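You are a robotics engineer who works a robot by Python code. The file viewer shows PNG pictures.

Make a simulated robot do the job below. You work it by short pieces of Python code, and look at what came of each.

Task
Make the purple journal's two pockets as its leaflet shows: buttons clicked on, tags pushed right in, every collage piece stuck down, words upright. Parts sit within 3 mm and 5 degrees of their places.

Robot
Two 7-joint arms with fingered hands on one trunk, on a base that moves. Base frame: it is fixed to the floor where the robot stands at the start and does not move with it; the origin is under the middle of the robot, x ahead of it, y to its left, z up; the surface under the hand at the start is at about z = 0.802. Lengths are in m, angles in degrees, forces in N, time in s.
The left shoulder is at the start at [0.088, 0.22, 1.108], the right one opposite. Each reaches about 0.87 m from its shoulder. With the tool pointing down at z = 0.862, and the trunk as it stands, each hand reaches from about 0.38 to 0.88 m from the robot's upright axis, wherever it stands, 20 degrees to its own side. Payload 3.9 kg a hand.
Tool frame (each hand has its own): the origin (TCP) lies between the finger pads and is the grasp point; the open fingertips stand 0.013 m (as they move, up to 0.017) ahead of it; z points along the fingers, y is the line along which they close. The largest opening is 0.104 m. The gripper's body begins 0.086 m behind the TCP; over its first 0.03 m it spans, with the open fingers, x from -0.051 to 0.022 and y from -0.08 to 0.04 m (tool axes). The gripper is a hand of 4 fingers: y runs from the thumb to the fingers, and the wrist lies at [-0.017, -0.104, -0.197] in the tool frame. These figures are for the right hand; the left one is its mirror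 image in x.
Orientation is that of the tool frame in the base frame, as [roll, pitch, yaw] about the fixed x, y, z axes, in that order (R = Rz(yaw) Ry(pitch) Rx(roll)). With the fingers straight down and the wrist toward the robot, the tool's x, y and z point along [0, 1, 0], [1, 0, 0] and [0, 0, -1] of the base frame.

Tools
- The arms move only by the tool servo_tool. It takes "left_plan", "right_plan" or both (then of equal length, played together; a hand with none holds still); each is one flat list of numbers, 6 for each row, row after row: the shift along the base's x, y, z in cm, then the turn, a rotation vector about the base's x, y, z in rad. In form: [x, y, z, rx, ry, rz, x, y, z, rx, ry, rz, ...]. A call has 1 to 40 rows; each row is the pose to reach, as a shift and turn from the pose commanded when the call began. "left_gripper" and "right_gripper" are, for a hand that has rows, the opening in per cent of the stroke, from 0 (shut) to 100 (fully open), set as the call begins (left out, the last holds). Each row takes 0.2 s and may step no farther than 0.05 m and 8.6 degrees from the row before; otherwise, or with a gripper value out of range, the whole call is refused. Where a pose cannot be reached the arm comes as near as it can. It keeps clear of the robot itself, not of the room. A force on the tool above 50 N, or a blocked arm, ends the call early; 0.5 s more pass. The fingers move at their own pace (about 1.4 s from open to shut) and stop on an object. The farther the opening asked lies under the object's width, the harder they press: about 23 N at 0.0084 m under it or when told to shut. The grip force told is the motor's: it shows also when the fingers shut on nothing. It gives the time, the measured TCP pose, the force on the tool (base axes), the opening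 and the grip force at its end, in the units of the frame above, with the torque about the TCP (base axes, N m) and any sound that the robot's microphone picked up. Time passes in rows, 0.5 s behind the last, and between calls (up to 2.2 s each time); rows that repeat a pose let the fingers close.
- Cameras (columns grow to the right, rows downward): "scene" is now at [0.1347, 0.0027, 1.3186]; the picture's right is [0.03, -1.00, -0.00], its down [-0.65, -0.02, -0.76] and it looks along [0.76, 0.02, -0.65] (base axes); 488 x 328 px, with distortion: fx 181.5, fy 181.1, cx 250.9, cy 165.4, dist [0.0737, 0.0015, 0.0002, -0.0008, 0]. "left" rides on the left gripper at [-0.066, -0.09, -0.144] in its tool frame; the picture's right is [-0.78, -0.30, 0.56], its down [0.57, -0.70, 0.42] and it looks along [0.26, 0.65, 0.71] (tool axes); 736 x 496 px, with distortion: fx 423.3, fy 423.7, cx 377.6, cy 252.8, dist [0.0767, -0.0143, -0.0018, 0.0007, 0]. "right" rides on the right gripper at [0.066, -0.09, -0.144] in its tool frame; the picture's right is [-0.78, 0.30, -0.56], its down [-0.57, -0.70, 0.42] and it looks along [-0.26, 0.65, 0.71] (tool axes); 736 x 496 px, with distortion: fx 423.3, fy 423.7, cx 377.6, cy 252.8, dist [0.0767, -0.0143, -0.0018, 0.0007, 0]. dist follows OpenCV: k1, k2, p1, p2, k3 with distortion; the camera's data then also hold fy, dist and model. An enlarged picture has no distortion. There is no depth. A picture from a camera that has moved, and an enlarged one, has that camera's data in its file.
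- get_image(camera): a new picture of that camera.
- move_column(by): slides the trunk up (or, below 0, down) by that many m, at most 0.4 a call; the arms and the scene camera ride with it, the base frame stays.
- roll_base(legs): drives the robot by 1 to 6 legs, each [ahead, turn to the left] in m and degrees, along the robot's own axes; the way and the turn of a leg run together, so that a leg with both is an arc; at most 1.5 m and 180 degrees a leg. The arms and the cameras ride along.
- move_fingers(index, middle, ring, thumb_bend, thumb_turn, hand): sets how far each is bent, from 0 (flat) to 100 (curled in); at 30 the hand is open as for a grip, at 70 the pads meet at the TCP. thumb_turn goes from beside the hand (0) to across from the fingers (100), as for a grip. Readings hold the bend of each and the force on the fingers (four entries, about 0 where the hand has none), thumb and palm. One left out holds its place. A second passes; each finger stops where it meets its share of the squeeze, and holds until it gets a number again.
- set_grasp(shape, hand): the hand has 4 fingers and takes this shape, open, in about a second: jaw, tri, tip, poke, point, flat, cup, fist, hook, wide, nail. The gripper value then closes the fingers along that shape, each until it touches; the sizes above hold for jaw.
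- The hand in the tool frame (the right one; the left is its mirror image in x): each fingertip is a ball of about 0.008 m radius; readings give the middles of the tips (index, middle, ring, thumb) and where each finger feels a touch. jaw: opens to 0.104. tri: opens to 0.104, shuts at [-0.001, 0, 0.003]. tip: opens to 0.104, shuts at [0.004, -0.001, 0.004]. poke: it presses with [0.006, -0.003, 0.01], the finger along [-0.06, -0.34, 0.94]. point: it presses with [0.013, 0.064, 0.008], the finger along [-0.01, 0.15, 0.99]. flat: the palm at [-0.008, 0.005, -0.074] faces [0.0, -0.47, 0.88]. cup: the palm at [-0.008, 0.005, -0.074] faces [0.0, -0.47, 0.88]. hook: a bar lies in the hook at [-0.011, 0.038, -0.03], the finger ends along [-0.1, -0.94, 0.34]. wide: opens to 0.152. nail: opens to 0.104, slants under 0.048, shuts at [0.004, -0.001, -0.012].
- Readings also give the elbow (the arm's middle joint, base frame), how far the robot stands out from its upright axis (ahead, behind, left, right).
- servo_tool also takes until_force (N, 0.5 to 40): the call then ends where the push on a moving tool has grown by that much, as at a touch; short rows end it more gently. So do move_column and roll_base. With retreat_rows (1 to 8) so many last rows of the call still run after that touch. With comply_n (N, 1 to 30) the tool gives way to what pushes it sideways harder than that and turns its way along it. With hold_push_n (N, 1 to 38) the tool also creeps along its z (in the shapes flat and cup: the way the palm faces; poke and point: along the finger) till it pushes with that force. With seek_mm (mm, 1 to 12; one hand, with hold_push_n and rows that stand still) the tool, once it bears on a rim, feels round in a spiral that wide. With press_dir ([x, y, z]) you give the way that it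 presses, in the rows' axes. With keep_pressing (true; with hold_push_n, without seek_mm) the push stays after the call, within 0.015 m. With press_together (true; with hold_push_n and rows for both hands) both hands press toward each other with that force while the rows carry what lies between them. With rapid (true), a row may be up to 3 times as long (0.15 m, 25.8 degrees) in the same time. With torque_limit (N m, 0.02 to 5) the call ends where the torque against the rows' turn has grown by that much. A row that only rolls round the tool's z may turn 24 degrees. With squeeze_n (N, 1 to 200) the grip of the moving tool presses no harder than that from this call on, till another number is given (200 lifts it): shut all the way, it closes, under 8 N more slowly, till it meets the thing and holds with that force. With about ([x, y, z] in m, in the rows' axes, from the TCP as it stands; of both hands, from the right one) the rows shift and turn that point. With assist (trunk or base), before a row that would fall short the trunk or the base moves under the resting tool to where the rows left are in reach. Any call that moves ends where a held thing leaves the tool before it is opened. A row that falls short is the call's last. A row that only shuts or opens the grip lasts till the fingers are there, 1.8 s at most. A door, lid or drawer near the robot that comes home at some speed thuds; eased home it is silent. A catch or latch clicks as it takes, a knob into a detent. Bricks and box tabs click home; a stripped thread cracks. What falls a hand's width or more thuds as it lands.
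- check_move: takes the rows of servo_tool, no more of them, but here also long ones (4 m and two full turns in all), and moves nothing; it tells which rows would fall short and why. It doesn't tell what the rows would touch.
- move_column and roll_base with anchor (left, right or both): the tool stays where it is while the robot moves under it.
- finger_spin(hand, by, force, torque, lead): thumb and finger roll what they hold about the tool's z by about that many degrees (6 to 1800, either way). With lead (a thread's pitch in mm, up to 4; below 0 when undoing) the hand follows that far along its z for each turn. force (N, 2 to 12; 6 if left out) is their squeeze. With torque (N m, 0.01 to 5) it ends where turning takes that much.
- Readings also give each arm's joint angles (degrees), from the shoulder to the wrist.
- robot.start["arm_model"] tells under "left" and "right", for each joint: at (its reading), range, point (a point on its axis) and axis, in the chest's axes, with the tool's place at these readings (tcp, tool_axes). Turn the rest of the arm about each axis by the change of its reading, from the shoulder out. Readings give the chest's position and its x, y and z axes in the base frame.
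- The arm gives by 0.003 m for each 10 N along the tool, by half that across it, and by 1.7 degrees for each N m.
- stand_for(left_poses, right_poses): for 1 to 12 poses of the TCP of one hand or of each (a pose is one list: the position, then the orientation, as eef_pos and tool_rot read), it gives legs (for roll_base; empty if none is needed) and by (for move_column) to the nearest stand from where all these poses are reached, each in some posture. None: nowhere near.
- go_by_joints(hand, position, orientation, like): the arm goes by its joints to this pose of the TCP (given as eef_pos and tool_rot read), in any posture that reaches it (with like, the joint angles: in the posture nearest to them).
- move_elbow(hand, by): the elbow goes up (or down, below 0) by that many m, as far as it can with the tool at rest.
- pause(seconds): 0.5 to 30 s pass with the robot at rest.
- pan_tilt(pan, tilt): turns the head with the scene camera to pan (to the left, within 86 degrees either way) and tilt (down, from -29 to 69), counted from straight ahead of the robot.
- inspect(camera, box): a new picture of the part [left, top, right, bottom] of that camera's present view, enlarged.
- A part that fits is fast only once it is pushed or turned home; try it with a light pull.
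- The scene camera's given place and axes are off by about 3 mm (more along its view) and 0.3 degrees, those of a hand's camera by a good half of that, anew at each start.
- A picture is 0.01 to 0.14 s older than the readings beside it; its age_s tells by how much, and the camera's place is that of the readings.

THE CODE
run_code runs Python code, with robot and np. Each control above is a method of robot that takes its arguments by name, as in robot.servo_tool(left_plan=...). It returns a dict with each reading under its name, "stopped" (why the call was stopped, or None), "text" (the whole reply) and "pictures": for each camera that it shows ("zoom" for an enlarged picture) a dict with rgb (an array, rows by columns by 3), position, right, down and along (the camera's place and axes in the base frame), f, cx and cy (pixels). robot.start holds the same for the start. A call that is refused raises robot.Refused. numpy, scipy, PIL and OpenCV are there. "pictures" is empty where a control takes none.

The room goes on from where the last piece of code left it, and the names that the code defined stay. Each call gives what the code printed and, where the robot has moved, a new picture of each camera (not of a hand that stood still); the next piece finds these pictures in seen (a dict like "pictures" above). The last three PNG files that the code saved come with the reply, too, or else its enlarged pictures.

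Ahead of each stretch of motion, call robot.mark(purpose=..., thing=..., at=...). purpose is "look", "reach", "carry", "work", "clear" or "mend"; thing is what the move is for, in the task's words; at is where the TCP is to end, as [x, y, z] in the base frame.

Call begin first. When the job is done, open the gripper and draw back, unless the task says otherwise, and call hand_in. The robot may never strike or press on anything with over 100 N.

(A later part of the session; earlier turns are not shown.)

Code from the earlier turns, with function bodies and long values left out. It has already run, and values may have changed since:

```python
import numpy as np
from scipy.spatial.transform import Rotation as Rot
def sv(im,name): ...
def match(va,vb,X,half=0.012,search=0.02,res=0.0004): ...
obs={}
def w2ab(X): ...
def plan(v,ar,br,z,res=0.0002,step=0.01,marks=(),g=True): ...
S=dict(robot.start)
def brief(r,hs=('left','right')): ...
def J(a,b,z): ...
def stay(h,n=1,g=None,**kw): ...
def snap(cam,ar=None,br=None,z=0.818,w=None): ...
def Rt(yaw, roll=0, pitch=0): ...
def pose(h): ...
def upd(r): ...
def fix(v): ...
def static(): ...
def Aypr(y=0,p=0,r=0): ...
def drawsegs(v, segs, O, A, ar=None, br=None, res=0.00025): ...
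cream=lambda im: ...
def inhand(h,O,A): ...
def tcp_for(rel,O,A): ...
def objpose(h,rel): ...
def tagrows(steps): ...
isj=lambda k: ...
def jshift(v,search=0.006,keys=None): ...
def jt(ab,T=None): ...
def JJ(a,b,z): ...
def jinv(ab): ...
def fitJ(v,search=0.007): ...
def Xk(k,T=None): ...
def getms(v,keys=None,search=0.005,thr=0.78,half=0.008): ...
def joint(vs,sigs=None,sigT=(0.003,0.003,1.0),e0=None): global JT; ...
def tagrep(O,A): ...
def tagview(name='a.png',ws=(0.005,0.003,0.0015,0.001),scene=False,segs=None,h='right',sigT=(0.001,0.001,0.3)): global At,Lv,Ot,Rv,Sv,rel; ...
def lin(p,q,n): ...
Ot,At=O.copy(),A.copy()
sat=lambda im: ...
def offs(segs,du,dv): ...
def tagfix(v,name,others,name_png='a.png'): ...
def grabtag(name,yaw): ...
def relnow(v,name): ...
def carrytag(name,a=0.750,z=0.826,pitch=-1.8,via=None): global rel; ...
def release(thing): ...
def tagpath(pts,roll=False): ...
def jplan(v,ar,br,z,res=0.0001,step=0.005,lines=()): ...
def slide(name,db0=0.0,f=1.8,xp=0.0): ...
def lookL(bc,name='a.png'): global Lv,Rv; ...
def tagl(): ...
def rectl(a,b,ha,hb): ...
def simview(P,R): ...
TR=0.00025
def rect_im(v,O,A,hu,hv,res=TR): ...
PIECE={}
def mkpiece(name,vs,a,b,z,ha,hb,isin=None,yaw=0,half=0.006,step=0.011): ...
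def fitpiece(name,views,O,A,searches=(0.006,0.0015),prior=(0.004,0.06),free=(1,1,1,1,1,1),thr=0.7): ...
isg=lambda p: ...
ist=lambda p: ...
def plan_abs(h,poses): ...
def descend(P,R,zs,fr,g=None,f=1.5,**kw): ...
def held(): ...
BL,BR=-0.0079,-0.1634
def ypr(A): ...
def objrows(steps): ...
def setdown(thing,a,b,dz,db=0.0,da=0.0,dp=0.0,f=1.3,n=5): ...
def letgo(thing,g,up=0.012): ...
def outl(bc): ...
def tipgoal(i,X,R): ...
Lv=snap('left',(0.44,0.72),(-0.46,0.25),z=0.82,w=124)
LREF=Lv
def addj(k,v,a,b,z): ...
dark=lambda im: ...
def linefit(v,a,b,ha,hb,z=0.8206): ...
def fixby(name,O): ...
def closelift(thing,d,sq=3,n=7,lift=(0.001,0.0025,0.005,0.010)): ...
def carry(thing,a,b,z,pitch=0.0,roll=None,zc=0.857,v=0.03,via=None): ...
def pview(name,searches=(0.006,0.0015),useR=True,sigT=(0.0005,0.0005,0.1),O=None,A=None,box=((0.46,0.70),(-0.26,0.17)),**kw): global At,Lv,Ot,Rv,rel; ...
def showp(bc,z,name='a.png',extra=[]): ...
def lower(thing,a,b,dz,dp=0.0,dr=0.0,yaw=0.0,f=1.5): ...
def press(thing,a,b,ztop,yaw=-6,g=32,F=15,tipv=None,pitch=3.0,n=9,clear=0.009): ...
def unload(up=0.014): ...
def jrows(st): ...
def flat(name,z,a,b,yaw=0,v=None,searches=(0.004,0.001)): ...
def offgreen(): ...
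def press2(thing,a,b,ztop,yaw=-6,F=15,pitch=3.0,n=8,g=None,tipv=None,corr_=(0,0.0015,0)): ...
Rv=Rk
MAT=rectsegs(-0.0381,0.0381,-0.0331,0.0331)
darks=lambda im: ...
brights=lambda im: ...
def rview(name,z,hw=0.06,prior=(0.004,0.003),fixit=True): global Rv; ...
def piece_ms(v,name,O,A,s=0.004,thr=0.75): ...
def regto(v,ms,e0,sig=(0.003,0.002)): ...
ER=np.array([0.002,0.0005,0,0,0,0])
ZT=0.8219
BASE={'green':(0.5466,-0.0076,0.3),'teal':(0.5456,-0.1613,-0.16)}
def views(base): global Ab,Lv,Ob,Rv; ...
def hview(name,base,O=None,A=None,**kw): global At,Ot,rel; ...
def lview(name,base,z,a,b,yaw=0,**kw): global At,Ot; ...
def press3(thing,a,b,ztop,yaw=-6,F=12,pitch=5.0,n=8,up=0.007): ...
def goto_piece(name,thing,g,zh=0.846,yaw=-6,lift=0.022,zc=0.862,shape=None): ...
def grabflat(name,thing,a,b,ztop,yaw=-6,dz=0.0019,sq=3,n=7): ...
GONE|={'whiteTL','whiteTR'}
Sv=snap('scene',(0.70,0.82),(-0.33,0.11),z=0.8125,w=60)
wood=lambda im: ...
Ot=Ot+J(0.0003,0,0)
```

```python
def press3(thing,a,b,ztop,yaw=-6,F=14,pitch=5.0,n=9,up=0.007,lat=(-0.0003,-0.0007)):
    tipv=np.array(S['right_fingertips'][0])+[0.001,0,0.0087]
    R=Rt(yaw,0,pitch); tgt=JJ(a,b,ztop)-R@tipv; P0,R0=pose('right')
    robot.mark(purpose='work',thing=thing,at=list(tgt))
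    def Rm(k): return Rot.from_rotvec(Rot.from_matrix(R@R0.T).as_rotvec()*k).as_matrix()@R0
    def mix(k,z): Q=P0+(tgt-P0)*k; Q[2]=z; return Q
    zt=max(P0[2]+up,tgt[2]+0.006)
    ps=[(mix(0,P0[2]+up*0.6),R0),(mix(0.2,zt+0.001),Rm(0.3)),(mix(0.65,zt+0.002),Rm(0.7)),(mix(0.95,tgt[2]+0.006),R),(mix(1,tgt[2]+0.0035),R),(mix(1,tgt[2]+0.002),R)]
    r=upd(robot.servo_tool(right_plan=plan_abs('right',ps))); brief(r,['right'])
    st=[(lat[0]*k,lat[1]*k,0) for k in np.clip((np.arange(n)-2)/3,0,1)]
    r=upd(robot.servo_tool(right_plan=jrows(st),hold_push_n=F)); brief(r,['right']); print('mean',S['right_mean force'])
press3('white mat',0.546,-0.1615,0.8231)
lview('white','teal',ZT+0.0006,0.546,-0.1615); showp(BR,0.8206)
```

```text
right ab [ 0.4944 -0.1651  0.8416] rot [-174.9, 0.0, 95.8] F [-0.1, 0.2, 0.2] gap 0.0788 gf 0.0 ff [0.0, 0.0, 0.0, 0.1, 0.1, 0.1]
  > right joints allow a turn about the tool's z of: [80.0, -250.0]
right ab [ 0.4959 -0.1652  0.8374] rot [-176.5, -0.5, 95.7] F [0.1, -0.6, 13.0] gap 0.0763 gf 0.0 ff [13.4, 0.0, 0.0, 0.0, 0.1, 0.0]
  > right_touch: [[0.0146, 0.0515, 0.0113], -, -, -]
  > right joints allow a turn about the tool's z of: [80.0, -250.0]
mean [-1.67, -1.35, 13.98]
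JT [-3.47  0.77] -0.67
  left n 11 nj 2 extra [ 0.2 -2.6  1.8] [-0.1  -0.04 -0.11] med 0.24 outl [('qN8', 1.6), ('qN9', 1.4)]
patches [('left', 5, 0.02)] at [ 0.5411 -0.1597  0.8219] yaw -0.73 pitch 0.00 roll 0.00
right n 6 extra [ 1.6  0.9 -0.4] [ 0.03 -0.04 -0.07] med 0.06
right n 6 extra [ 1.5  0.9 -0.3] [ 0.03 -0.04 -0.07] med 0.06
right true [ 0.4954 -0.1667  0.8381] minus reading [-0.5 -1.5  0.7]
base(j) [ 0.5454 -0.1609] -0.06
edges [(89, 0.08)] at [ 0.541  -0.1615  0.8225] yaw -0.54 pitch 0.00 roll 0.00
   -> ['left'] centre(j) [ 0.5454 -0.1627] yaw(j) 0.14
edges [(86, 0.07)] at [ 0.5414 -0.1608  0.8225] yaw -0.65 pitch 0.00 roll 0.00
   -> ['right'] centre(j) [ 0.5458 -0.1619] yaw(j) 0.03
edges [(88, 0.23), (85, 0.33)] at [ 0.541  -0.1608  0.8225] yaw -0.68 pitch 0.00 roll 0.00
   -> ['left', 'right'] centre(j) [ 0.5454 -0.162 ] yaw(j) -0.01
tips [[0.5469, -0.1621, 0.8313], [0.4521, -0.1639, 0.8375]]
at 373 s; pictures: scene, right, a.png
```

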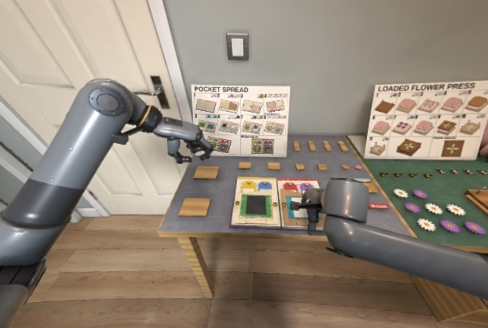

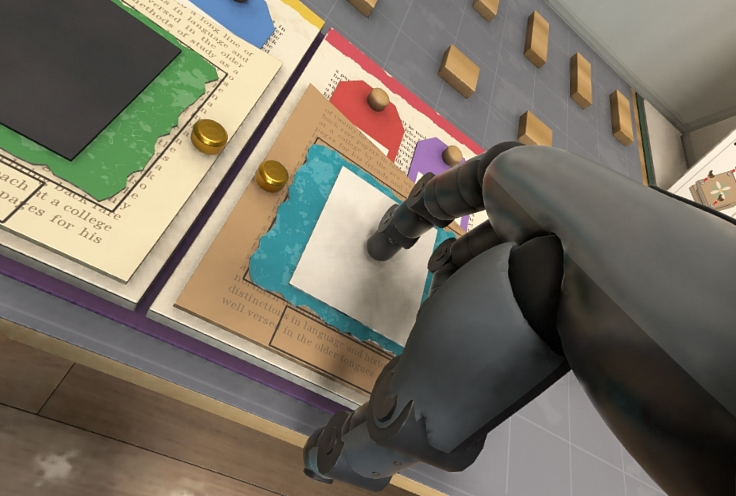

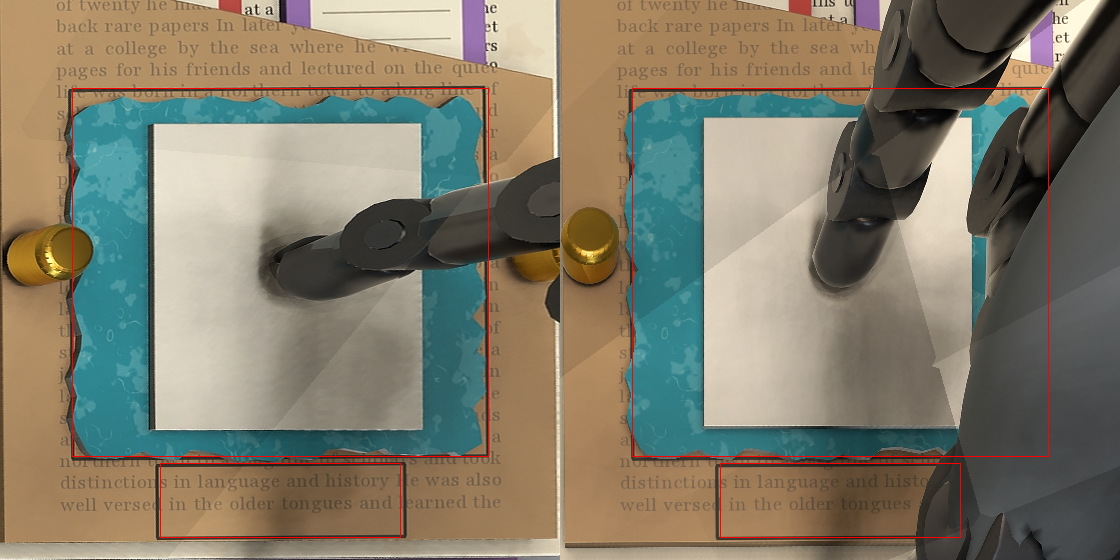

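```python
def play():
    v=snap('left',(0.46,0.70),(-0.26,0.17),z=0.82,w=124); v.extra=LREF.extra.copy(); out={}
    for k in [k for k in obs if k.startswith(('qN','riser'))]:
        X,o=obs[k]; u,nn=o[0]; m=match(u,v,u.at(nn,X[2]),0.008,0.004,0.0002)
        if m and m[2]>0.7: out[k]=np.round(w2ab(m[3])[:2]*1000,2)
    for nm,ks in (('static',['riser0','riser1']),('pageL',['qN0','qN1','qN2','qN3']),('pageR',['qN4','qN5','qN6']),('pocketL',['qN7','qN8','qN9']),('pocketR',['qN10','qN11','qN12','qN13'])):
        print(nm,[out[k].tolist() for k in ks if k in out])
play()
robot.mark(purpose='work',thing='brown pocket',at=list(pose('right')[0]+J(0.001,-0.003,0)))
r=upd(robot.servo_tool(right_plan=jrows([(0,0,0.002),(0,0,0.004),(0.0004,-0.001,0.0048),(0.0008,-0.002,0.0048),(0.0012,-0.003,0.0048),(0.0012,-0.003,0.0048),(0.0012,-0.003,0.0048)]))); brief(r,['right']); print(S['right_mean force'])
play()
```

```text
static [[1.14, 1.21], [1.1, 1.27]]
pageL [[1.69, 0.96], [1.44, 1.04], [1.45, 0.93]]
pageR [[1.2, 1.09], [2.12, -3.37]]
pocketL [[0.01, 0.4], [0.0, 0.63]]
pocketR [[1.21, 0.95], [1.21, 1.05]]
right ab [ 0.496  -0.1667  0.8381] rot [-175.6, -0.4, 96.1] F [-1.6, 2.1, 6.7] gap 0.0758 gf 0.1 ff [6.7, 0.0, 0.1, 0.0, 0.0, 0.0]
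  > right_touch: [[0.0138, 0.0502, 0.011], -, -, -]
  > right joints allow a turn about the tool's z of: [80.0, -250.0]
[-1.54, 2.45, 8.23]
static [[1.75, 0.97], [1.68, 0.96]]
pageL [[2.58, 0.64], [2.89, 0.05], [2.71, 0.12]]
pageR [[2.53, 0.29], [2.88, 0.21]]
pocketL [[0.6, -0.07], [0.8, -0.31]]
pocketR [[2.31, 0.42]]
at 375 s; pictures: scene, 5714_zoom.png, 5715_zoom.png, 5716_zoom.png
```

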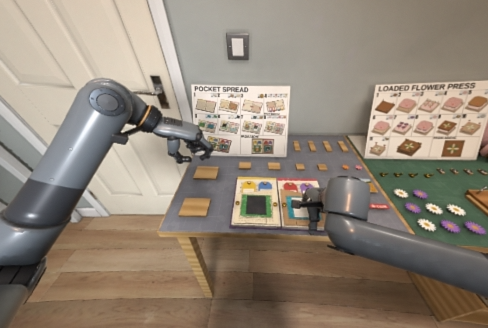

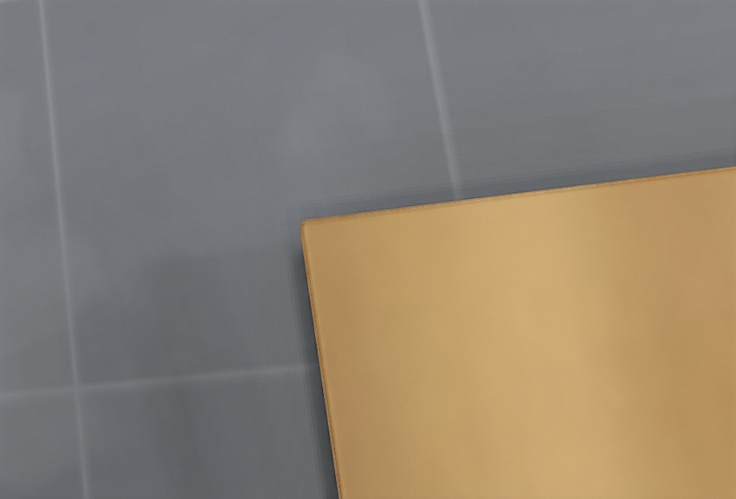

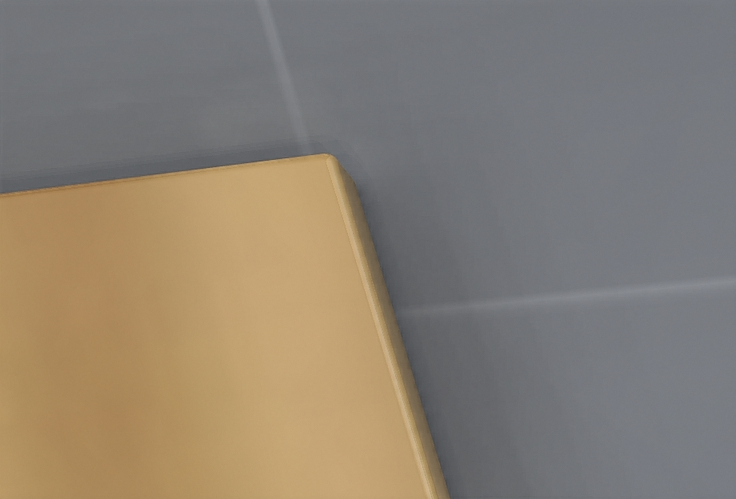

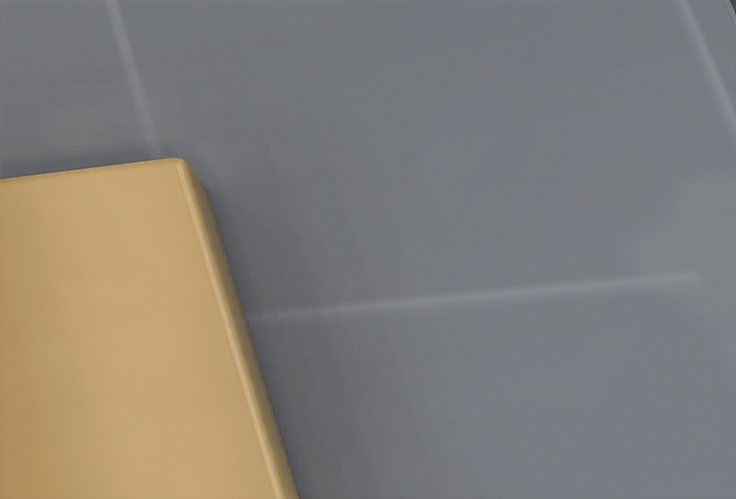

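```python
PIECE['field']=dict(O=J(0.668,-0.409,0.814)); PIECE['wf']=dict(O=J(0.668,-0.317,0.814))
goto_piece('field','field photo',73,zh=0.846,lift=0.018)
Rv=snap('right',(0.55,0.80),(-0.46,-0.27),z=0.814,w=160); Rv.extra=ER.copy(); getms(Rv,keys=[k for k in static() if not isj(k)]); joint([Rv],e0=[ER],sigT=(1e-5,1e-5,1e-3)); fix(Rv)
sv(plan(Rv,(0.62,0.79),(-0.45,-0.27),0.814,res=0.0002,step=0.02),'a.png')
```

```text
right ab [ 0.6692 -0.4124  0.8462] rot [179.2, 0.1, 95.6] F [0.1, 0.1, -0.2] gap 0.0767 gf 0.1 ff [0.0, 0.1, 0.0, 0.0, 0.0, 0.0]
  > right joints allow a turn about the tool's z of: [140.0, -100.0]
JT [-3.47  0.77] -0.67
  right n 4 nj 4 extra [ 0.8  0.6 -0.6] [-0.03  0.06  0.01] med 0.08 outl []
right true [ 0.6685 -0.4133  0.8469] minus reading [-0.7 -0.9  0.7]
at 378 s; pictures: scene, right, a.png
```

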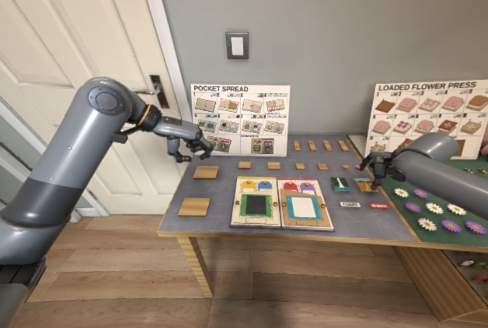

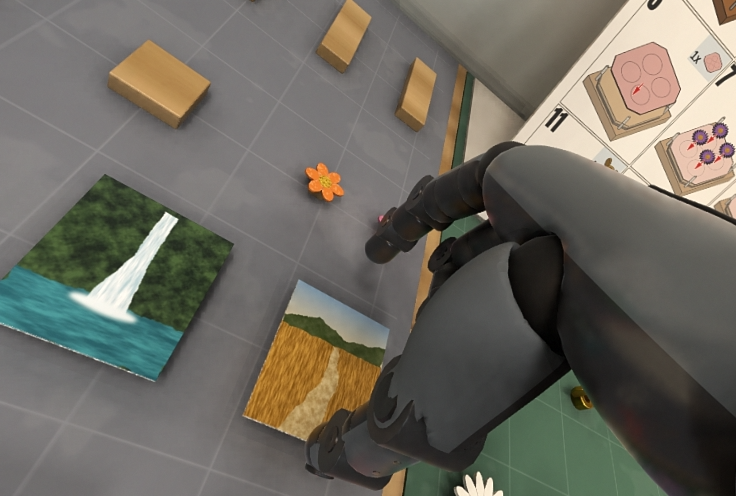

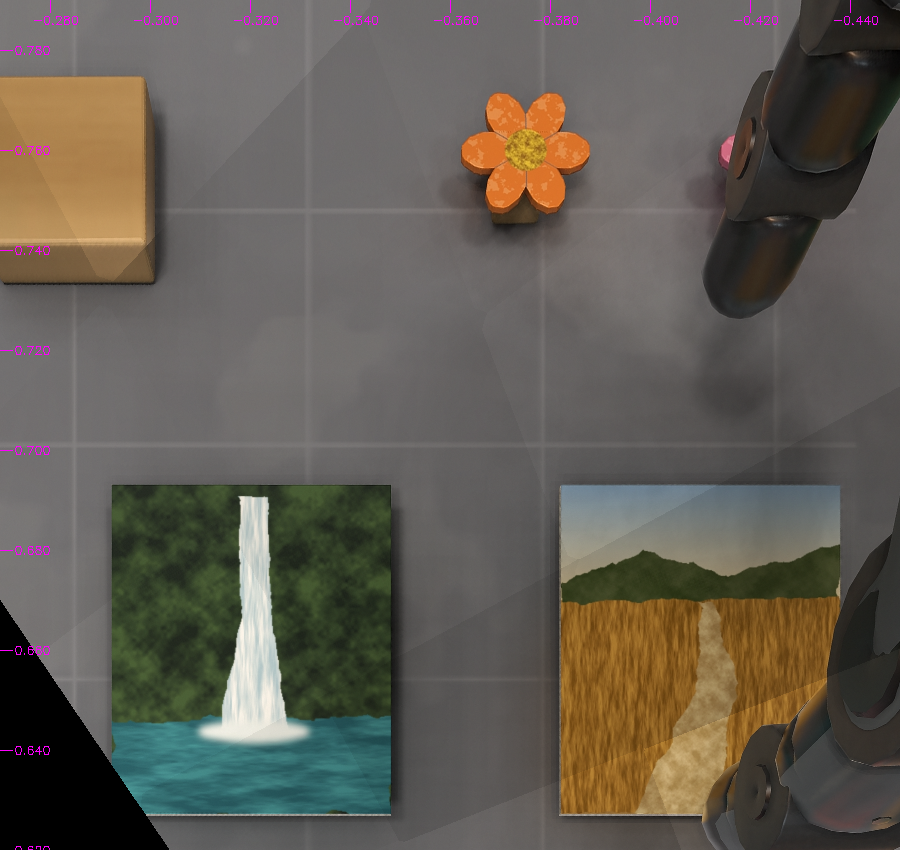

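```python
RPH=Rv
notfinger=lambda p:((p.max(2)-p.min(2))>0.12*p.max(2))|(p.mean(2)>105)
mkpiece('field',[Rv],0.6601,-0.4101,0.814,0.032,0.027,None,half=0.005,step=0.009)
PIECE['field']['pts']=[q for q in PIECE['field']['pts'] if not(q[0]<0.012 and q[1]<-0.017) and not(q[0]<-0.015 and q[1]<0.004) and q[0]<0.022]
mkpiece('wf',[Rv],0.6601,-0.3203,0.814,0.032,0.027,None,half=0.005,step=0.009)
mkpiece('orange',[Rv],0.7596,-0.3752,0.814,0.008,0.008,None,half=0.004,step=0.004)
print(len(PIECE['field']['pts']))
ok=grabflat('field','field photo',0.6601,-0.4101,0.814,dz=0.003); GONE|={'field'}
if ok:
    O,A=rview('field',0.8237,prior=(0.003,0.05),fixit=False); rel=inhand('right',O,A); print(np.round(rel[0],4))
```

```text
field 42 patches
wf 41 patches
orange 9 patches
27
right ab [ 0.6606 -0.4153  0.8161] rot [179.1, 0.1, 95.6] F [0.7, -0.3, -0.1] gap 0.0767 gf 0.0 ff [0.1, 0.0, 0.0, 0.0, 0.0, 0.1]
  > right joints allow a turn about the tool's z of: [140.0, -100.0]
right ab [ 0.6606 -0.4153  0.8161] rot [179.1, 0.1, 95.6] F [0.0, -0.1, 0.7] gap 0.0638 gf 3.2 ff [2.1, 0.1, 0.0, 0.1, 2.1, 0.0]
  > right_touch: [[0.0095, 0.0336, 0.0021], -, -, [0.0011, -0.0316, 0.0032]]
  > right joints allow a turn about the tool's z of: [140.0, -100.0]
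[[0.0104, 0.0388, 0.0044], [-0.011, -0.0036, -0.0512], [-0.0301, -0.0057, -0.0592], [0.0012, -0.0394, 0.0026]]
right ab [ 0.6612 -0.4146  0.8258] rot [179.1, 0.2, 95.6] F [-0.2, 1.1, -0.6] gap 0.0638 gf 3.0 ff [2.1, 0.0, 0.0, 0.1, 2.1, 0.0]
  > right_touch: [[0.0112, 0.0333, 0.0035], -, -, [0.0008, -0.0325, 0.0026]]
  > right joints allow a turn about the tool's z of: [140.0, -100.0]
right true [ 0.6612 -0.4164  0.8267] minus reading [ 0.  -1.8  0.9]
patches [('right', 25, 0.03)] at [ 0.6609 -0.4108  0.8247] yaw 0.48 pitch -1.02 roll -0.01
[[ 0.701  -0.4103  0.8229]
 [ 0.6222 -0.411   0.8235]]
[ 0.0056 -0.001   0.002 ]
at 383 s; pictures: scene, right, a.png
```

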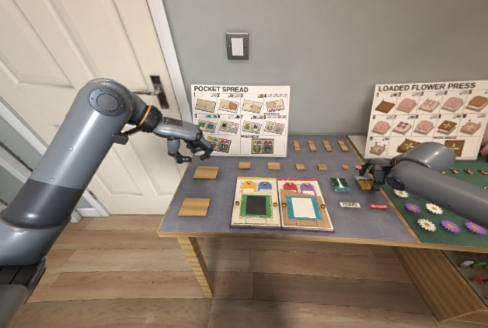

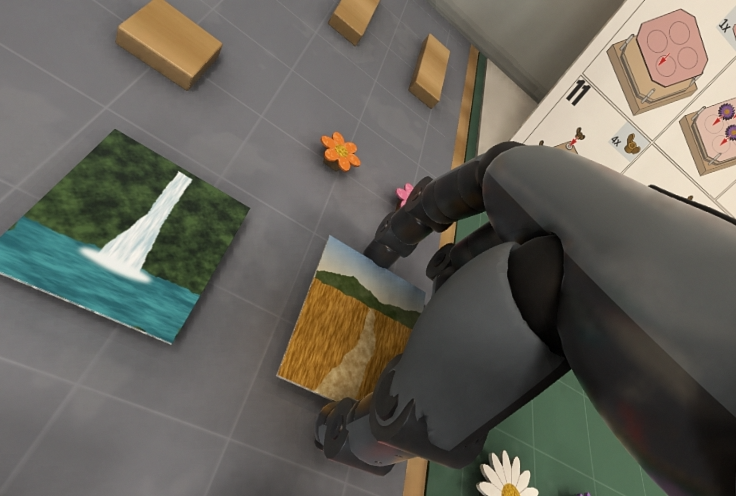

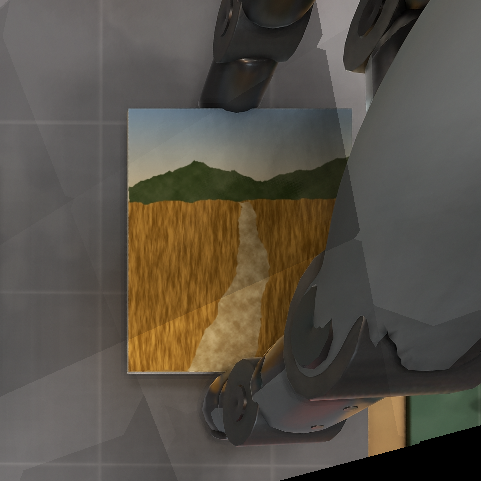

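```python
BASE['green']=(0.5463,-0.0073,0.4)
carry('field photo',0.5468,-0.0076,0.8385,pitch=-0.7,roll=0,v=0.036,zc=0.858)
hview('field','green'); print('rel to base mm',np.round(w2ab(Ot-Ob)*1000,1),round(ypr(At)[0]-ypr(Ab)[0],2)); sv(np.hstack([rect_im(v,Ot,At,0.06,0.06) for v in (Lv,Rv)]),'a.png')
```

```text
right ab [ 0.5436 -0.0103  0.8402] rot [179.8, 0.0, 95.0] F [0.5, -0.5, 0.1] gap 0.0638 gf 3.0 ff [2.1, 0.1, 0.0, 0.0, 2.0, 0.0]
  > right_touch: [[0.0101, 0.0332, 0.0021], -, -, [0.002, -0.0322, 0.0033]]
  > right joints allow a turn about the tool's z of: [70.0, -210.0]
JT [-3.51  1.01] -0.68
  left n 7 nj 2 extra [ 0.5 -1.7  0.6] [-0.1  -0.05 -0.1 ] med 0.12 outl []
patches [('left', 7, 0.02)] at [ 0.5436 -0.0061  0.8219] yaw -0.23 pitch 0.00 roll 0.00
right n 5 extra [ 0.8  1.5 -0.1] [ 0.01 -0.02 -0.02] med 0.03
right n 7 extra [ 0.7  1.5 -0. ] [ 0.   -0.02 -0.02] med 0.02
right true [ 0.5426 -0.0115  0.8399] minus reading [-1.  -1.2 -0.3]
base(j) [ 0.5462 -0.0075] 0.45
expected at [ 0.5423 -0.0058  0.838 ] yaw -0.10 pitch -0.34 roll 0.27
patches [('left', 26, 0.06), ('right', 25, 0.07)] at [ 0.5421 -0.0057  0.8382] yaw -0.11 pitch -0.09 roll 0.24
centre(j) [ 0.5447 -0.0071  0.8382] yaw(j) 0.57 rel [ 0.0057 -0.0012  0.0017] tips [[0.585, -0.0067, 0.8357], [0.5062, -0.0076, 0.8372]]
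rel to base mm [-1.5  0.4 16.3] 0.12
at 387 s; pictures: scene, right, a.png
```

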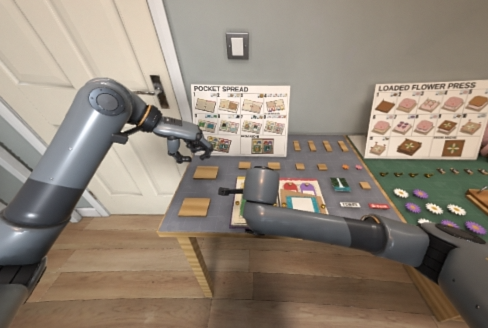

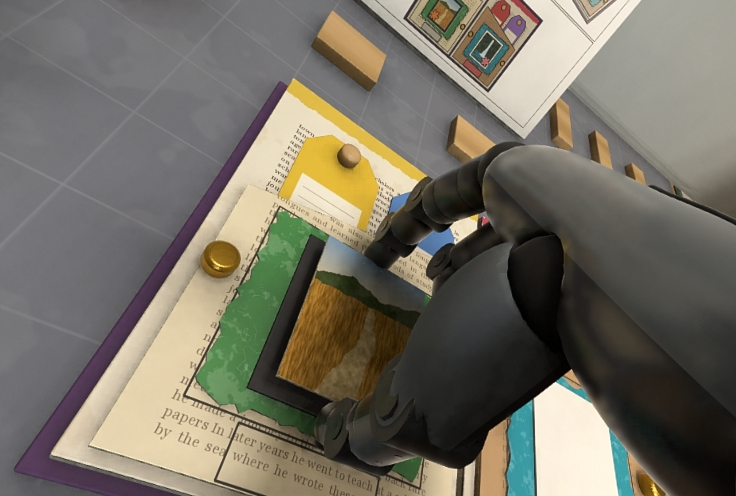

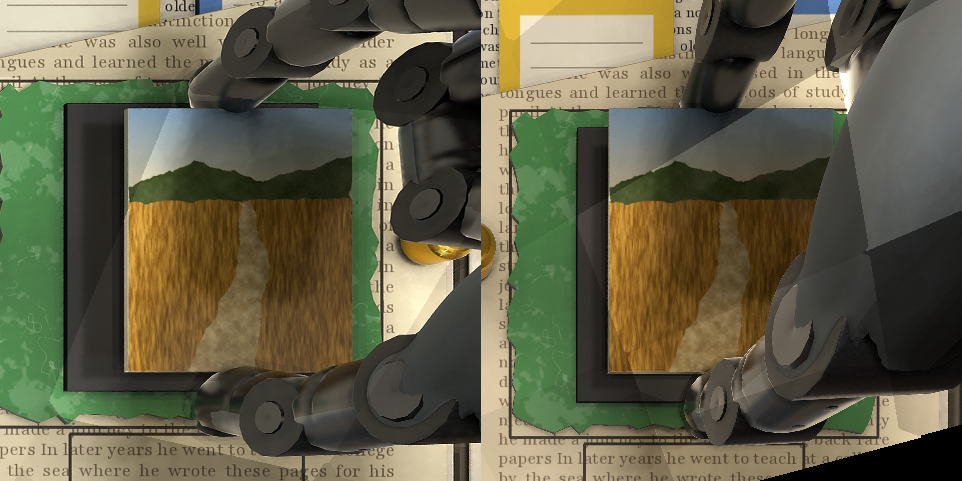

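```python
ob=jinv(w2ab(Ob))
lower('field photo',ob[0]+0.0007,ob[1]-0.0003,0.0024,dp=-0.4,yaw=0.4)
hview('field','green',searches=(0.003,0.001)); d=w2ab(Ot-Ob)*1000; print('rel to base mm',np.round(d,1),round(ypr(At)[0]-ypr(Ab)[0],2))
if np.hypot(d[0]-0.7,d[1]+0.3)<0.9 and not S['stopped']:
    robot.mark(purpose='clear',thing='field photo',at=list(pose('right')[0])); stay('right',3,g=66.5)
    lview('field','green',0.8243,0.547,-0.0077); print('rel to base mm',np.round(w2ab(Ot-Ob)*1000,1)); showp(BL,0.8235)
```

```text
right ab [ 0.5462 -0.01    0.8379] rot [179.5, 0.0, 94.4] F [-0.9, -1.3, -0.7] gap 0.0638 gf 3.2 ff [2.0, 0.1, 0.0, 0.0, 2.1, 0.1]
  > right_touch: [[0.0096, 0.033, 0.0033], -, -, [0.001, -0.0323, 0.0026]]
  > right joints allow a turn about the tool's z of: [70.0, -210.0]
JT [-3.58  1.17] -0.69
  left n 7 nj 1 extra [ 0.6 -1.7  0.8] [-0.1  -0.05 -0.1 ] med 0.13 outl [('qN1', 0.6)]
patches [('left', 7, 0.02)] at [ 0.5436 -0.006   0.8219] yaw -0.23 pitch 0.00 roll 0.00
right n 6 extra [ 1.4  1.2 -0.6] [ 0.01 -0.02 -0.03] med 0.03
right n 7 extra [ 1.4  1.1 -0.7] [ 0.02 -0.03 -0.04] med 0.03
right true [ 0.5452 -0.0114  0.8387] minus reading [-1.  -1.4  0.8]
base(j) [ 0.5463 -0.0076] 0.46
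expected at [ 0.5448 -0.0056  0.837 ] yaw -0.69 pitch -0.38 roll 0.20
patches [('left', 26, 0.03), ('right', 26, 0.03)] at [ 0.5449 -0.0057  0.8366] yaw -0.61 pitch -0.65 roll 0.27
centre(j) [ 0.5476 -0.0072  0.8366] yaw(j) 0.09 rel [ 0.0056 -0.001   0.002 ] tips [[0.5877, -0.0071, 0.8346], [0.5089, -0.0072, 0.8358]]
rel to base mm [ 1.3  0.3 14.7] -0.38
right ab [ 0.5452 -0.0114  0.8387] rot [179.5, 0.0, 94.4] F [0.2, -0.2, 0.7] gap 0.0685 gf 0.0 ff [0.0, 0.0, 0.1, 0.0, 0.0, 0.0]
  > right joints allow a turn about the tool's z of: [70.0, -210.0]
JT [-3.47  1.04] -0.69
  left n 8 nj 2 extra [ 0.4 -1.7  0.5] [-0.1  -0.05 -0.11] med 0.23 outl [('qN1', 0.6)]
patches [('left', 10, 0.05)] at [ 0.5436 -0.0062  0.8219] yaw -0.23 pitch 0.00 roll 0.00
right n 6 extra [ 1.6  1.2 -0.7] [ 0.01 -0.02 -0.03] med 0.04
right n 7 extra [ 1.6  1.2 -0.7] [ 0.02 -0.03 -0.04] med 0.03
right true [ 0.5452 -0.0114  0.8391] minus reading [-1.  -1.5  0.8]
base(j) [ 0.5461 -0.0076] 0.46
patches [('left', 26, 0.03)] at [ 0.545  -0.0059  0.8243] yaw -0.69 pitch 0.00 roll 0.00
   -> ['left'] centre(j) [ 0.5475 -0.0074] yaw(j) 0.00
patches [('right', 26, 0.05)] at [ 0.5451 -0.0058  0.8243] yaw -0.75 pitch 0.00 roll 0.00
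   -> ['right'] centre(j) [ 0.5476 -0.0072] yaw(j) -0.06
patches [('left', 26, 0.11), ('right', 24, 0.13)] at [ 0.545  -0.0059  0.8243] yaw -0.71 pitch 0.00 roll 0.00
   -> ['left', 'right'] centre(j) [ 0.5476 -0.0073] yaw(j) -0.02
tips [[0.59, -0.0065, 0.8363], [0.5047, -0.0087, 0.8354]]
rel to base mm [1.4 0.3 2.4]
at 389 s; pictures: scene, right, a.png
```

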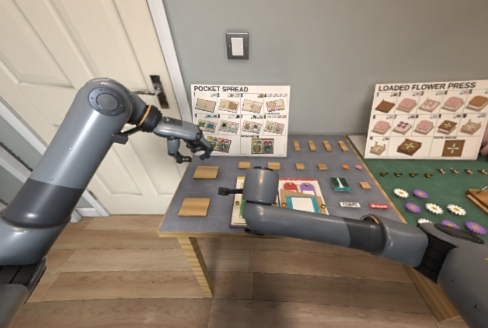

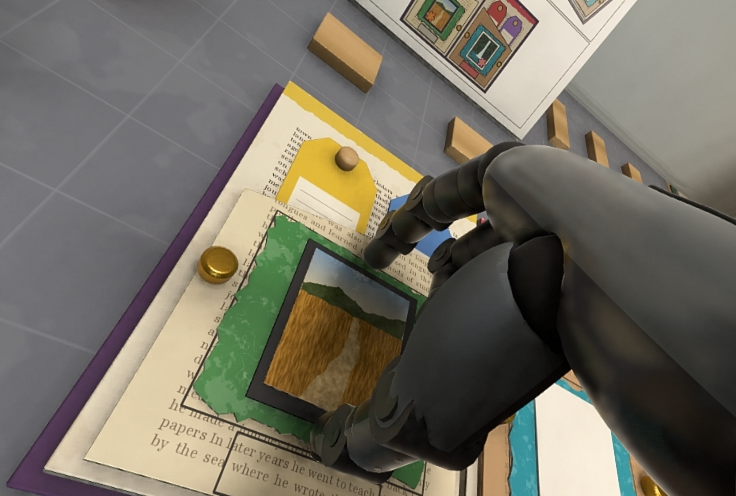

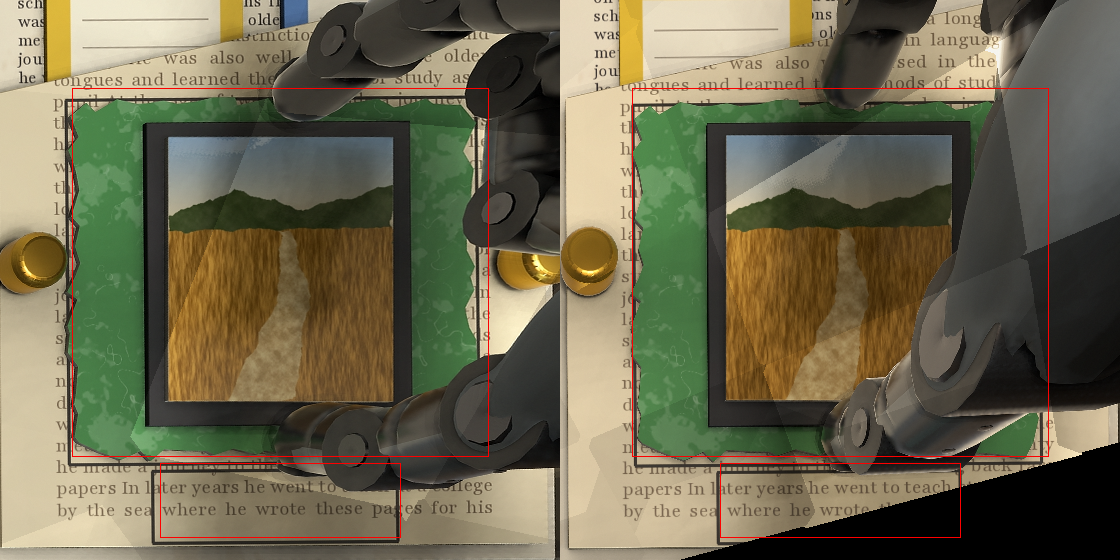

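```python
press3('field photo',0.5475,-0.0073,0.8243,lat=(-0.0008,-0.0007))
lview('field','green',0.8243,0.547,-0.0077); print('rel to base mm',np.round(w2ab(Ot-Ob)*1000,1))
goto_piece('wf','waterfall photo',73,zh=0.842)
O,A=rview('wf',0.814,prior=(0.004,0.003))
```

```text
right ab [ 0.5058 -0.0114  0.8411] rot [-175.4, 0.1, 95.9] F [-0.1, 0.3, 1.1] gap 0.0685 gf 0.1 ff [0.0, 0.1, 0.0, 0.1, 0.0, 0.1]
  > right joints allow a turn about the tool's z of: [70.0, -220.0]
right ab [ 0.5045 -0.0124  0.8378] rot [-177.0, -0.6, 95.8] F [0.1, -2.2, 14.6] gap 0.0704 gf 0.1 ff [14.5, 0.0, 0.0, 0.0, 0.0, 0.1]
  > right_touch: [[0.0128, 0.0446, 0.012], -, -, -]
  > right joints allow a turn about the tool's z of: [70.0, -220.0]
mean [0.14, -2.17, 14.52]
JT [-3.87  1.18] -0.38
  left n 11 nj 2 extra [-0.1 -1.8  1.4] [-0.1  -0.04 -0.1 ] med 0.39 outl [('qN0', 0.8), ('qN5', 1.9), ('qN8', 0.9), ('qN9', 1.4)]
patches [('left', 8, 0.06)] at [ 0.5436 -0.0056  0.8219] yaw -0.19 pitch 0.00 roll 0.00
right n 7 extra [ 1.1 -0.5 -1.3] [ 0.01 -0.01 -0.  ] med 0.02
right n 7 extra [ 1.1 -0.5 -1.3] [ 0.01 -0.01 -0.01] med 0.02
right true [ 0.5044 -0.0126  0.8395] minus reading [-0.1 -0.2  1.7]
base(j) [ 0.5469 -0.007 ] 0.19
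patches [('left', 16, 0.06)] at [ 0.545  -0.0052  0.8243] yaw -0.53 pitch 0.00 roll 0.00
   -> ['left'] centre(j) [ 0.5483 -0.0066] yaw(j) -0.15
patches [('right', 15, 0.04)] at [ 0.5451 -0.0051  0.8243] yaw -0.65 pitch 0.00 roll 0.00
   -> ['right'] centre(j) [ 0.5484 -0.0065] yaw(j) -0.27
patches [('left', 16, 0.17), ('right', 16, 0.09)] at [ 0.5451 -0.0052  0.8243] yaw -0.55 pitch 0.00 roll 0.00
   -> ['left', 'right'] centre(j) [ 0.5484 -0.0065] yaw(j) -0.17
tips [[0.5493, -0.0079, 0.8318], [0.4644, -0.0109, 0.8384]]
rel to base mm [1.5 0.4 2.4]
right ab [ 0.6583 -0.3246  0.8403] rot [179.2, 0.1, 95.6] F [0.7, 0.6, 0.6] gap 0.0749 gf 0.1 ff [0.0, 0.2, 0.1, 0.1, 0.0, 0.0]
  > right joints allow a turn about the tool's z of: [140.0, -130.0]
right true [ 0.6584 -0.3264  0.8412] minus reading [ 0.  -1.9  0.9]
patches [('right', 38, 0.04)] at [ 0.6587 -0.3212  0.8139] yaw 0.30 pitch -0.11 roll -0.01
true [ 0.6598 -0.3255  0.8413]
[[ 0.7056 -0.3199  0.8374]
 [ 0.6138 -0.3208  0.8383]]
at 397 s; pictures: scene, right, a.png
```

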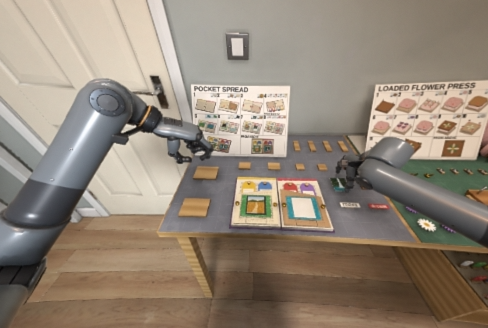

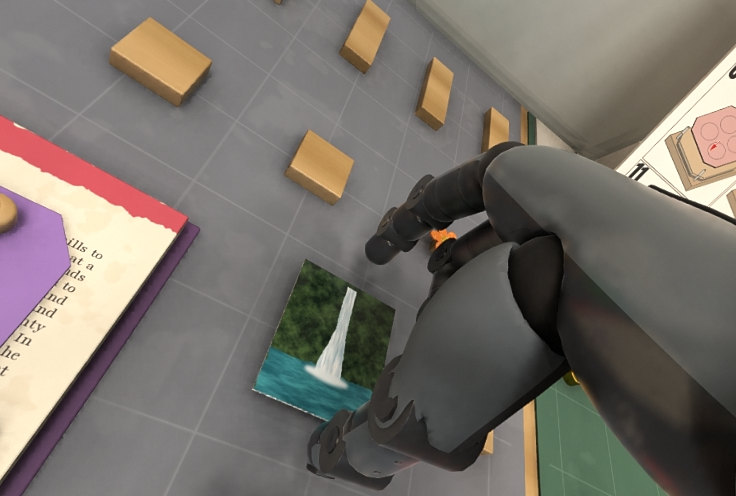

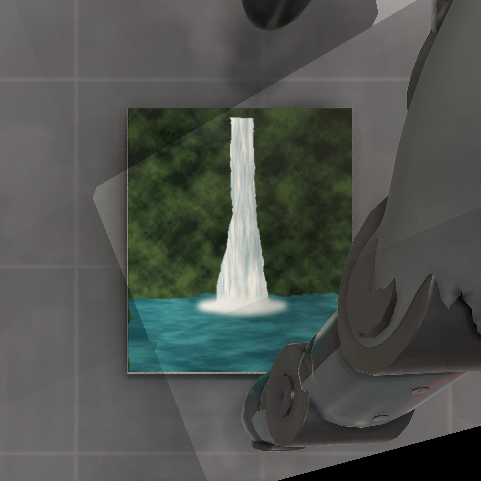

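```python
ok=grabflat('wf','waterfall photo',0.6601,-0.3203,0.814,dz=0.0028); GONE|={'wf','wf2'}
if ok:
    O,A=rview('wf',0.8237,prior=(0.003,0.05),fixit=False); rel=inhand('right',O,A); print(np.round(rel[0],4))
    BASE['teal']=(0.5456,-0.1606,-0.2)
    carry('waterfall photo',0.5465,-0.162,0.8385,pitch=-0.7,roll=0,v=0.032,zc=0.856)
    hview('wf','teal'); print('rel to base mm',np.round(w2ab(Ot-Ob)*1000,1),round(ypr(At)[0]-ypr(Ab)[0],2)); sv(np.hstack([rect_im(v,Ot,At,0.06,0.06) for v in (Lv,Rv)]),'a.png')
```

```text
right ab [ 0.662  -0.325   0.8155] rot [179.3, 0.0, 95.9] F [-0.4, 0.1, -0.2] gap 0.0749 gf 0.1 ff [0.0, 0.0, 0.0, 0.0, 0.0, 0.1]
  > right joints allow a turn about the tool's z of: [150.0, -120.0]
right ab [ 0.6624 -0.3251  0.8152] rot [179.3, 0.0, 95.9] F [1.1, 0.6, 0.1] gap 0.0637 gf 3.0 ff [2.6, 0.0, 0.0, 0.0, 2.0, 0.1]
  > right_touch: [[0.0099, 0.0334, 0.0044], -, -, [0.0011, -0.0324, 0.0034]]
  > right joints allow a turn about the tool's z of: [150.0, -120.0]
[[0.0099, 0.0401, 0.0033], [-0.0112, -0.0035, -0.0509], [-0.0309, -0.0065, -0.0585], [0.0001, -0.04, 0.0017]]
right ab [ 0.6611 -0.3254  0.8257] rot [179.3, 0.0, 95.9] F [0.3, 0.6, 0.7] gap 0.0635 gf 2.5 ff [2.3, 0.1, 0.0, 0.0, 2.3, 0.0]
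  > right_touch: [[0.0096, 0.032, 0.0033], -, -, [0.0014, -0.0338, 0.003]]
  > right joints allow a turn about the tool's z of: [140.0, -130.0]
right true [ 0.6612 -0.3272  0.8266] minus reading [ 0.  -1.9  0.9]
patches [('right', 30, 0.03)] at [ 0.6598 -0.3213  0.823 ] yaw 0.42 pitch -0.15 roll -0.10
[[ 0.7002 -0.3216  0.823 ]
 [ 0.6214 -0.323   0.8244]]
[ 0.0058 -0.002   0.0036]
right ab [ 0.5451 -0.1631  0.8418] rot [179.0, -0.4, 95.4] F [0.5, 0.1, -0.1] gap 0.0635 gf 3.9 ff [2.3, 0.0, 0.1, 0.0, 2.3, 0.1]
  > right_touch: [[0.0099, 0.0322, 0.0033], -, -, [0.0011, -0.033, 0.0036]]
  > right joints allow a turn about the tool's z of: [80.0, -250.0]
JT [-3.04  0.73] -0.53
  left n 10 nj 2 extra [ 0.5 -1.3  1.4] [-0.11 -0.04 -0.1 ] med 0.15 outl [('qN9', 1.5)]
patches [('left', 6, 0.02)] at [ 0.5417 -0.1598  0.8219] yaw -0.68 pitch 0.00 roll 0.00
right n 6 extra [ 2.4  0.2 -0.4] [ 0.03 -0.03 -0.04] med 0.04
right n 6 extra [ 2.4  0.2 -0.4] [ 0.02 -0.03 -0.04] med 0.03
right true [ 0.5452 -0.1649  0.8433] minus reading [ 0.1 -1.8  1.5]
base(j) [ 0.5454 -0.1608] -0.15
expected at [ 0.5439 -0.159   0.8397] yaw -0.03 pitch -0.49 roll 0.26
patches [('left', 38, 0.07), ('right', 29, 0.06)] at [ 0.5438 -0.1588  0.8399] yaw -0.01 pitch -0.27 roll 0.20
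centre(j) [ 0.5475 -0.1599  0.8399] yaw(j) 0.51 rel [ 0.0059 -0.0021  0.0034] tips [[0.588, -0.1603, 0.8399], [0.5092, -0.1618, 0.8409]]
rel to base mm [ 2.1  0.9 18. ] 0.67
at 404 s; pictures: scene, right, a.png
```

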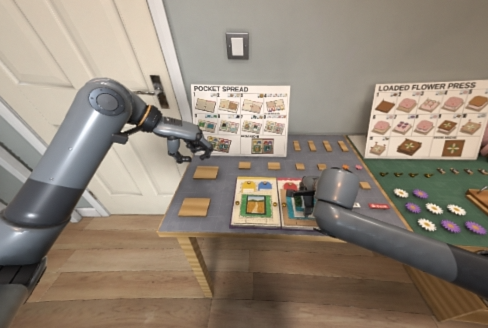

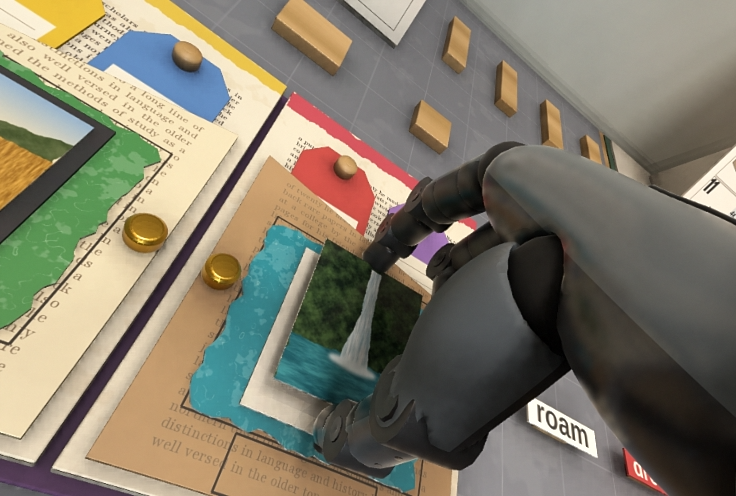

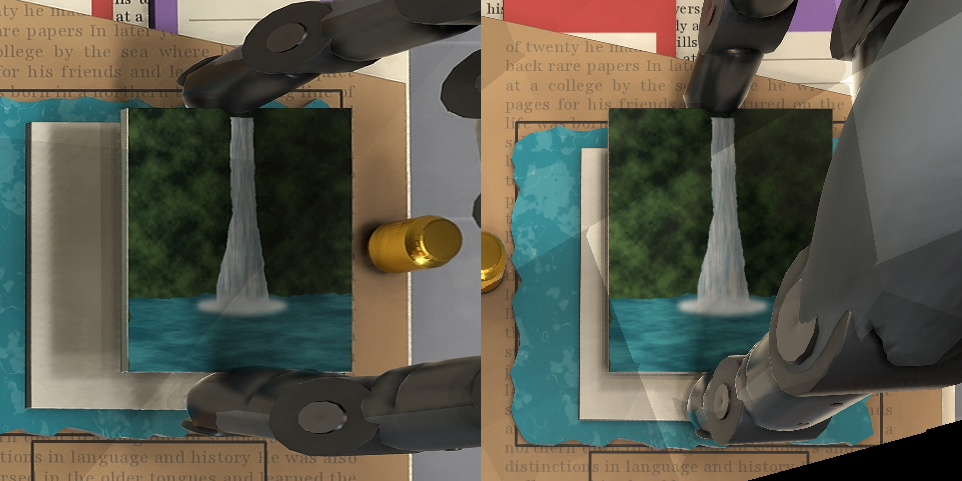

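```python
ob=jinv(w2ab(Ob))
lower('waterfall photo',ob[0]+0.0006,ob[1]-0.0014,0.0062,dp=-0.3,yaw=-0.1)
hview('wf','teal',searches=(0.003,0.001)); d=w2ab(Ot-Ob)*1000; print('rel to base mm',np.round(d,1),round(ypr(At)[0]-ypr(Ab)[0],2))
if np.hypot(d[0]-0.6,d[1]+1.4)<0.8 and not S['stopped']:
    robot.mark(purpose='clear',thing='waterfall photo',at=list(pose('right')[0])); stay('right',3,g=66.5)
    lview('wf','teal',0.8243,0.546,-0.162); print('rel to base mm',np.round(w2ab(Ot-Ob)*1000,1))
showp(BR,0.8235)
```

```text
right ab [ 0.5426 -0.1659  0.8365] rot [178.7, -0.4, 94.5] F [-0.8, 0.8, -0.5] gap 0.0635 gf 3.1 ff [2.2, 0.0, 0.1, 0.0, 2.3, 0.1]
  > right_touch: [[0.01, 0.0326, 0.0039], -, -, [0.0014, -0.033, 0.0026]]
  > right joints allow a turn about the tool's z of: [80.0, -250.0]
JT [-3.64  0.63] -0.48
  left n 11 nj 2 extra [ 0.6 -1.2  1.7] [-0.11 -0.05 -0.1 ] med 0.35 outl [('qN8', 1.0), ('qN9', 1.2)]
patches [('left', 5, 0.03)] at [ 0.5412 -0.1595  0.8219] yaw -0.80 pitch 0.00 roll 0.00
right n 6 extra [ 1.6  0.6 -0.2] [ 0.01 -0.01 -0.02] med 0.02
right n 6 extra [ 1.6  0.5 -0.2] [ 0.01 -0.01 -0.02] med 0.03
right true [ 0.5424 -0.1673  0.8373] minus reading [-0.2 -1.5  0.8]
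base(j) [ 0.5454 -0.1604] -0.32
expected at [ 0.5412 -0.1612  0.834 ] yaw -0.95 pitch -0.57 roll 0.17
patches [('left', 40, 0.04), ('right', 31, 0.05)] at [ 0.5411 -0.1612  0.8339] yaw -0.95 pitch -0.52 roll 0.18
centre(j) [ 0.5454 -0.1622  0.8339] yaw(j) -0.48 rel [ 0.0059 -0.0021  0.0034] tips [[0.5859, -0.1632, 0.8341], [0.5071, -0.1634, 0.8347]]
rel to base mm [-0.  -1.8 12. ] -0.16
right ab [ 0.5424 -0.1673  0.8373] rot [178.7, -0.4, 94.5] F [0.5, -0.8, -0.5] gap 0.0683 gf 0.1 ff [0.1, 0.1, 0.0, 0.1, 0.1, 0.1]
  > right joints allow a turn about the tool's z of: [80.0, -250.0]
JT [-3.67  0.56] -0.42
  left n 11 nj 2 extra [ 0.4 -1.3  1.5] [-0.1  -0.05 -0.1 ] med 0.35 outl [('qN0', 0.8), ('qN8', 1.0), ('qN9', 1.2)]
patches [('left', 5, 0.02)] at [ 0.5411 -0.1597  0.8219] yaw -0.80 pitch 0.00 roll 0.00
right n 6 extra [ 1.8  0.7 -0.2] [ 0.01 -0.01 -0.02] med 0.03
right n 6 extra [ 1.8  0.7 -0.2] [ 0.01 -0.01 -0.02] med 0.03
right true [ 0.5423 -0.1676  0.8374] minus reading [-0.3 -1.7  0.8]
base(j) [ 0.5453 -0.1605] -0.38
patches [('left', 41, 0.06)] at [ 0.5413 -0.1621  0.8243] yaw -0.99 pitch 0.00 roll 0.00
   -> ['left'] centre(j) [ 0.5455 -0.163 ] yaw(j) -0.57
patches [('right', 34, 0.06)] at [ 0.5414 -0.1617  0.8243] yaw -0.97 pitch 0.00 roll 0.00
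   -> ['right'] centre(j) [ 0.5456 -0.1625] yaw(j) -0.56
patches [('left', 41, 0.09), ('right', 33, 0.44)] at [ 0.5413 -0.1621  0.8243] yaw -1.01 pitch 0.00 roll 0.00
   -> ['left', 'right'] centre(j) [ 0.5455 -0.1629] yaw(j) -0.60
tips [[0.589, -0.1629, 0.8332], [0.5036, -0.1639, 0.8333]]
rel to base mm [ 0.2 -2.4  2.4]
at 407 s; pictures: scene, right, a.png
```

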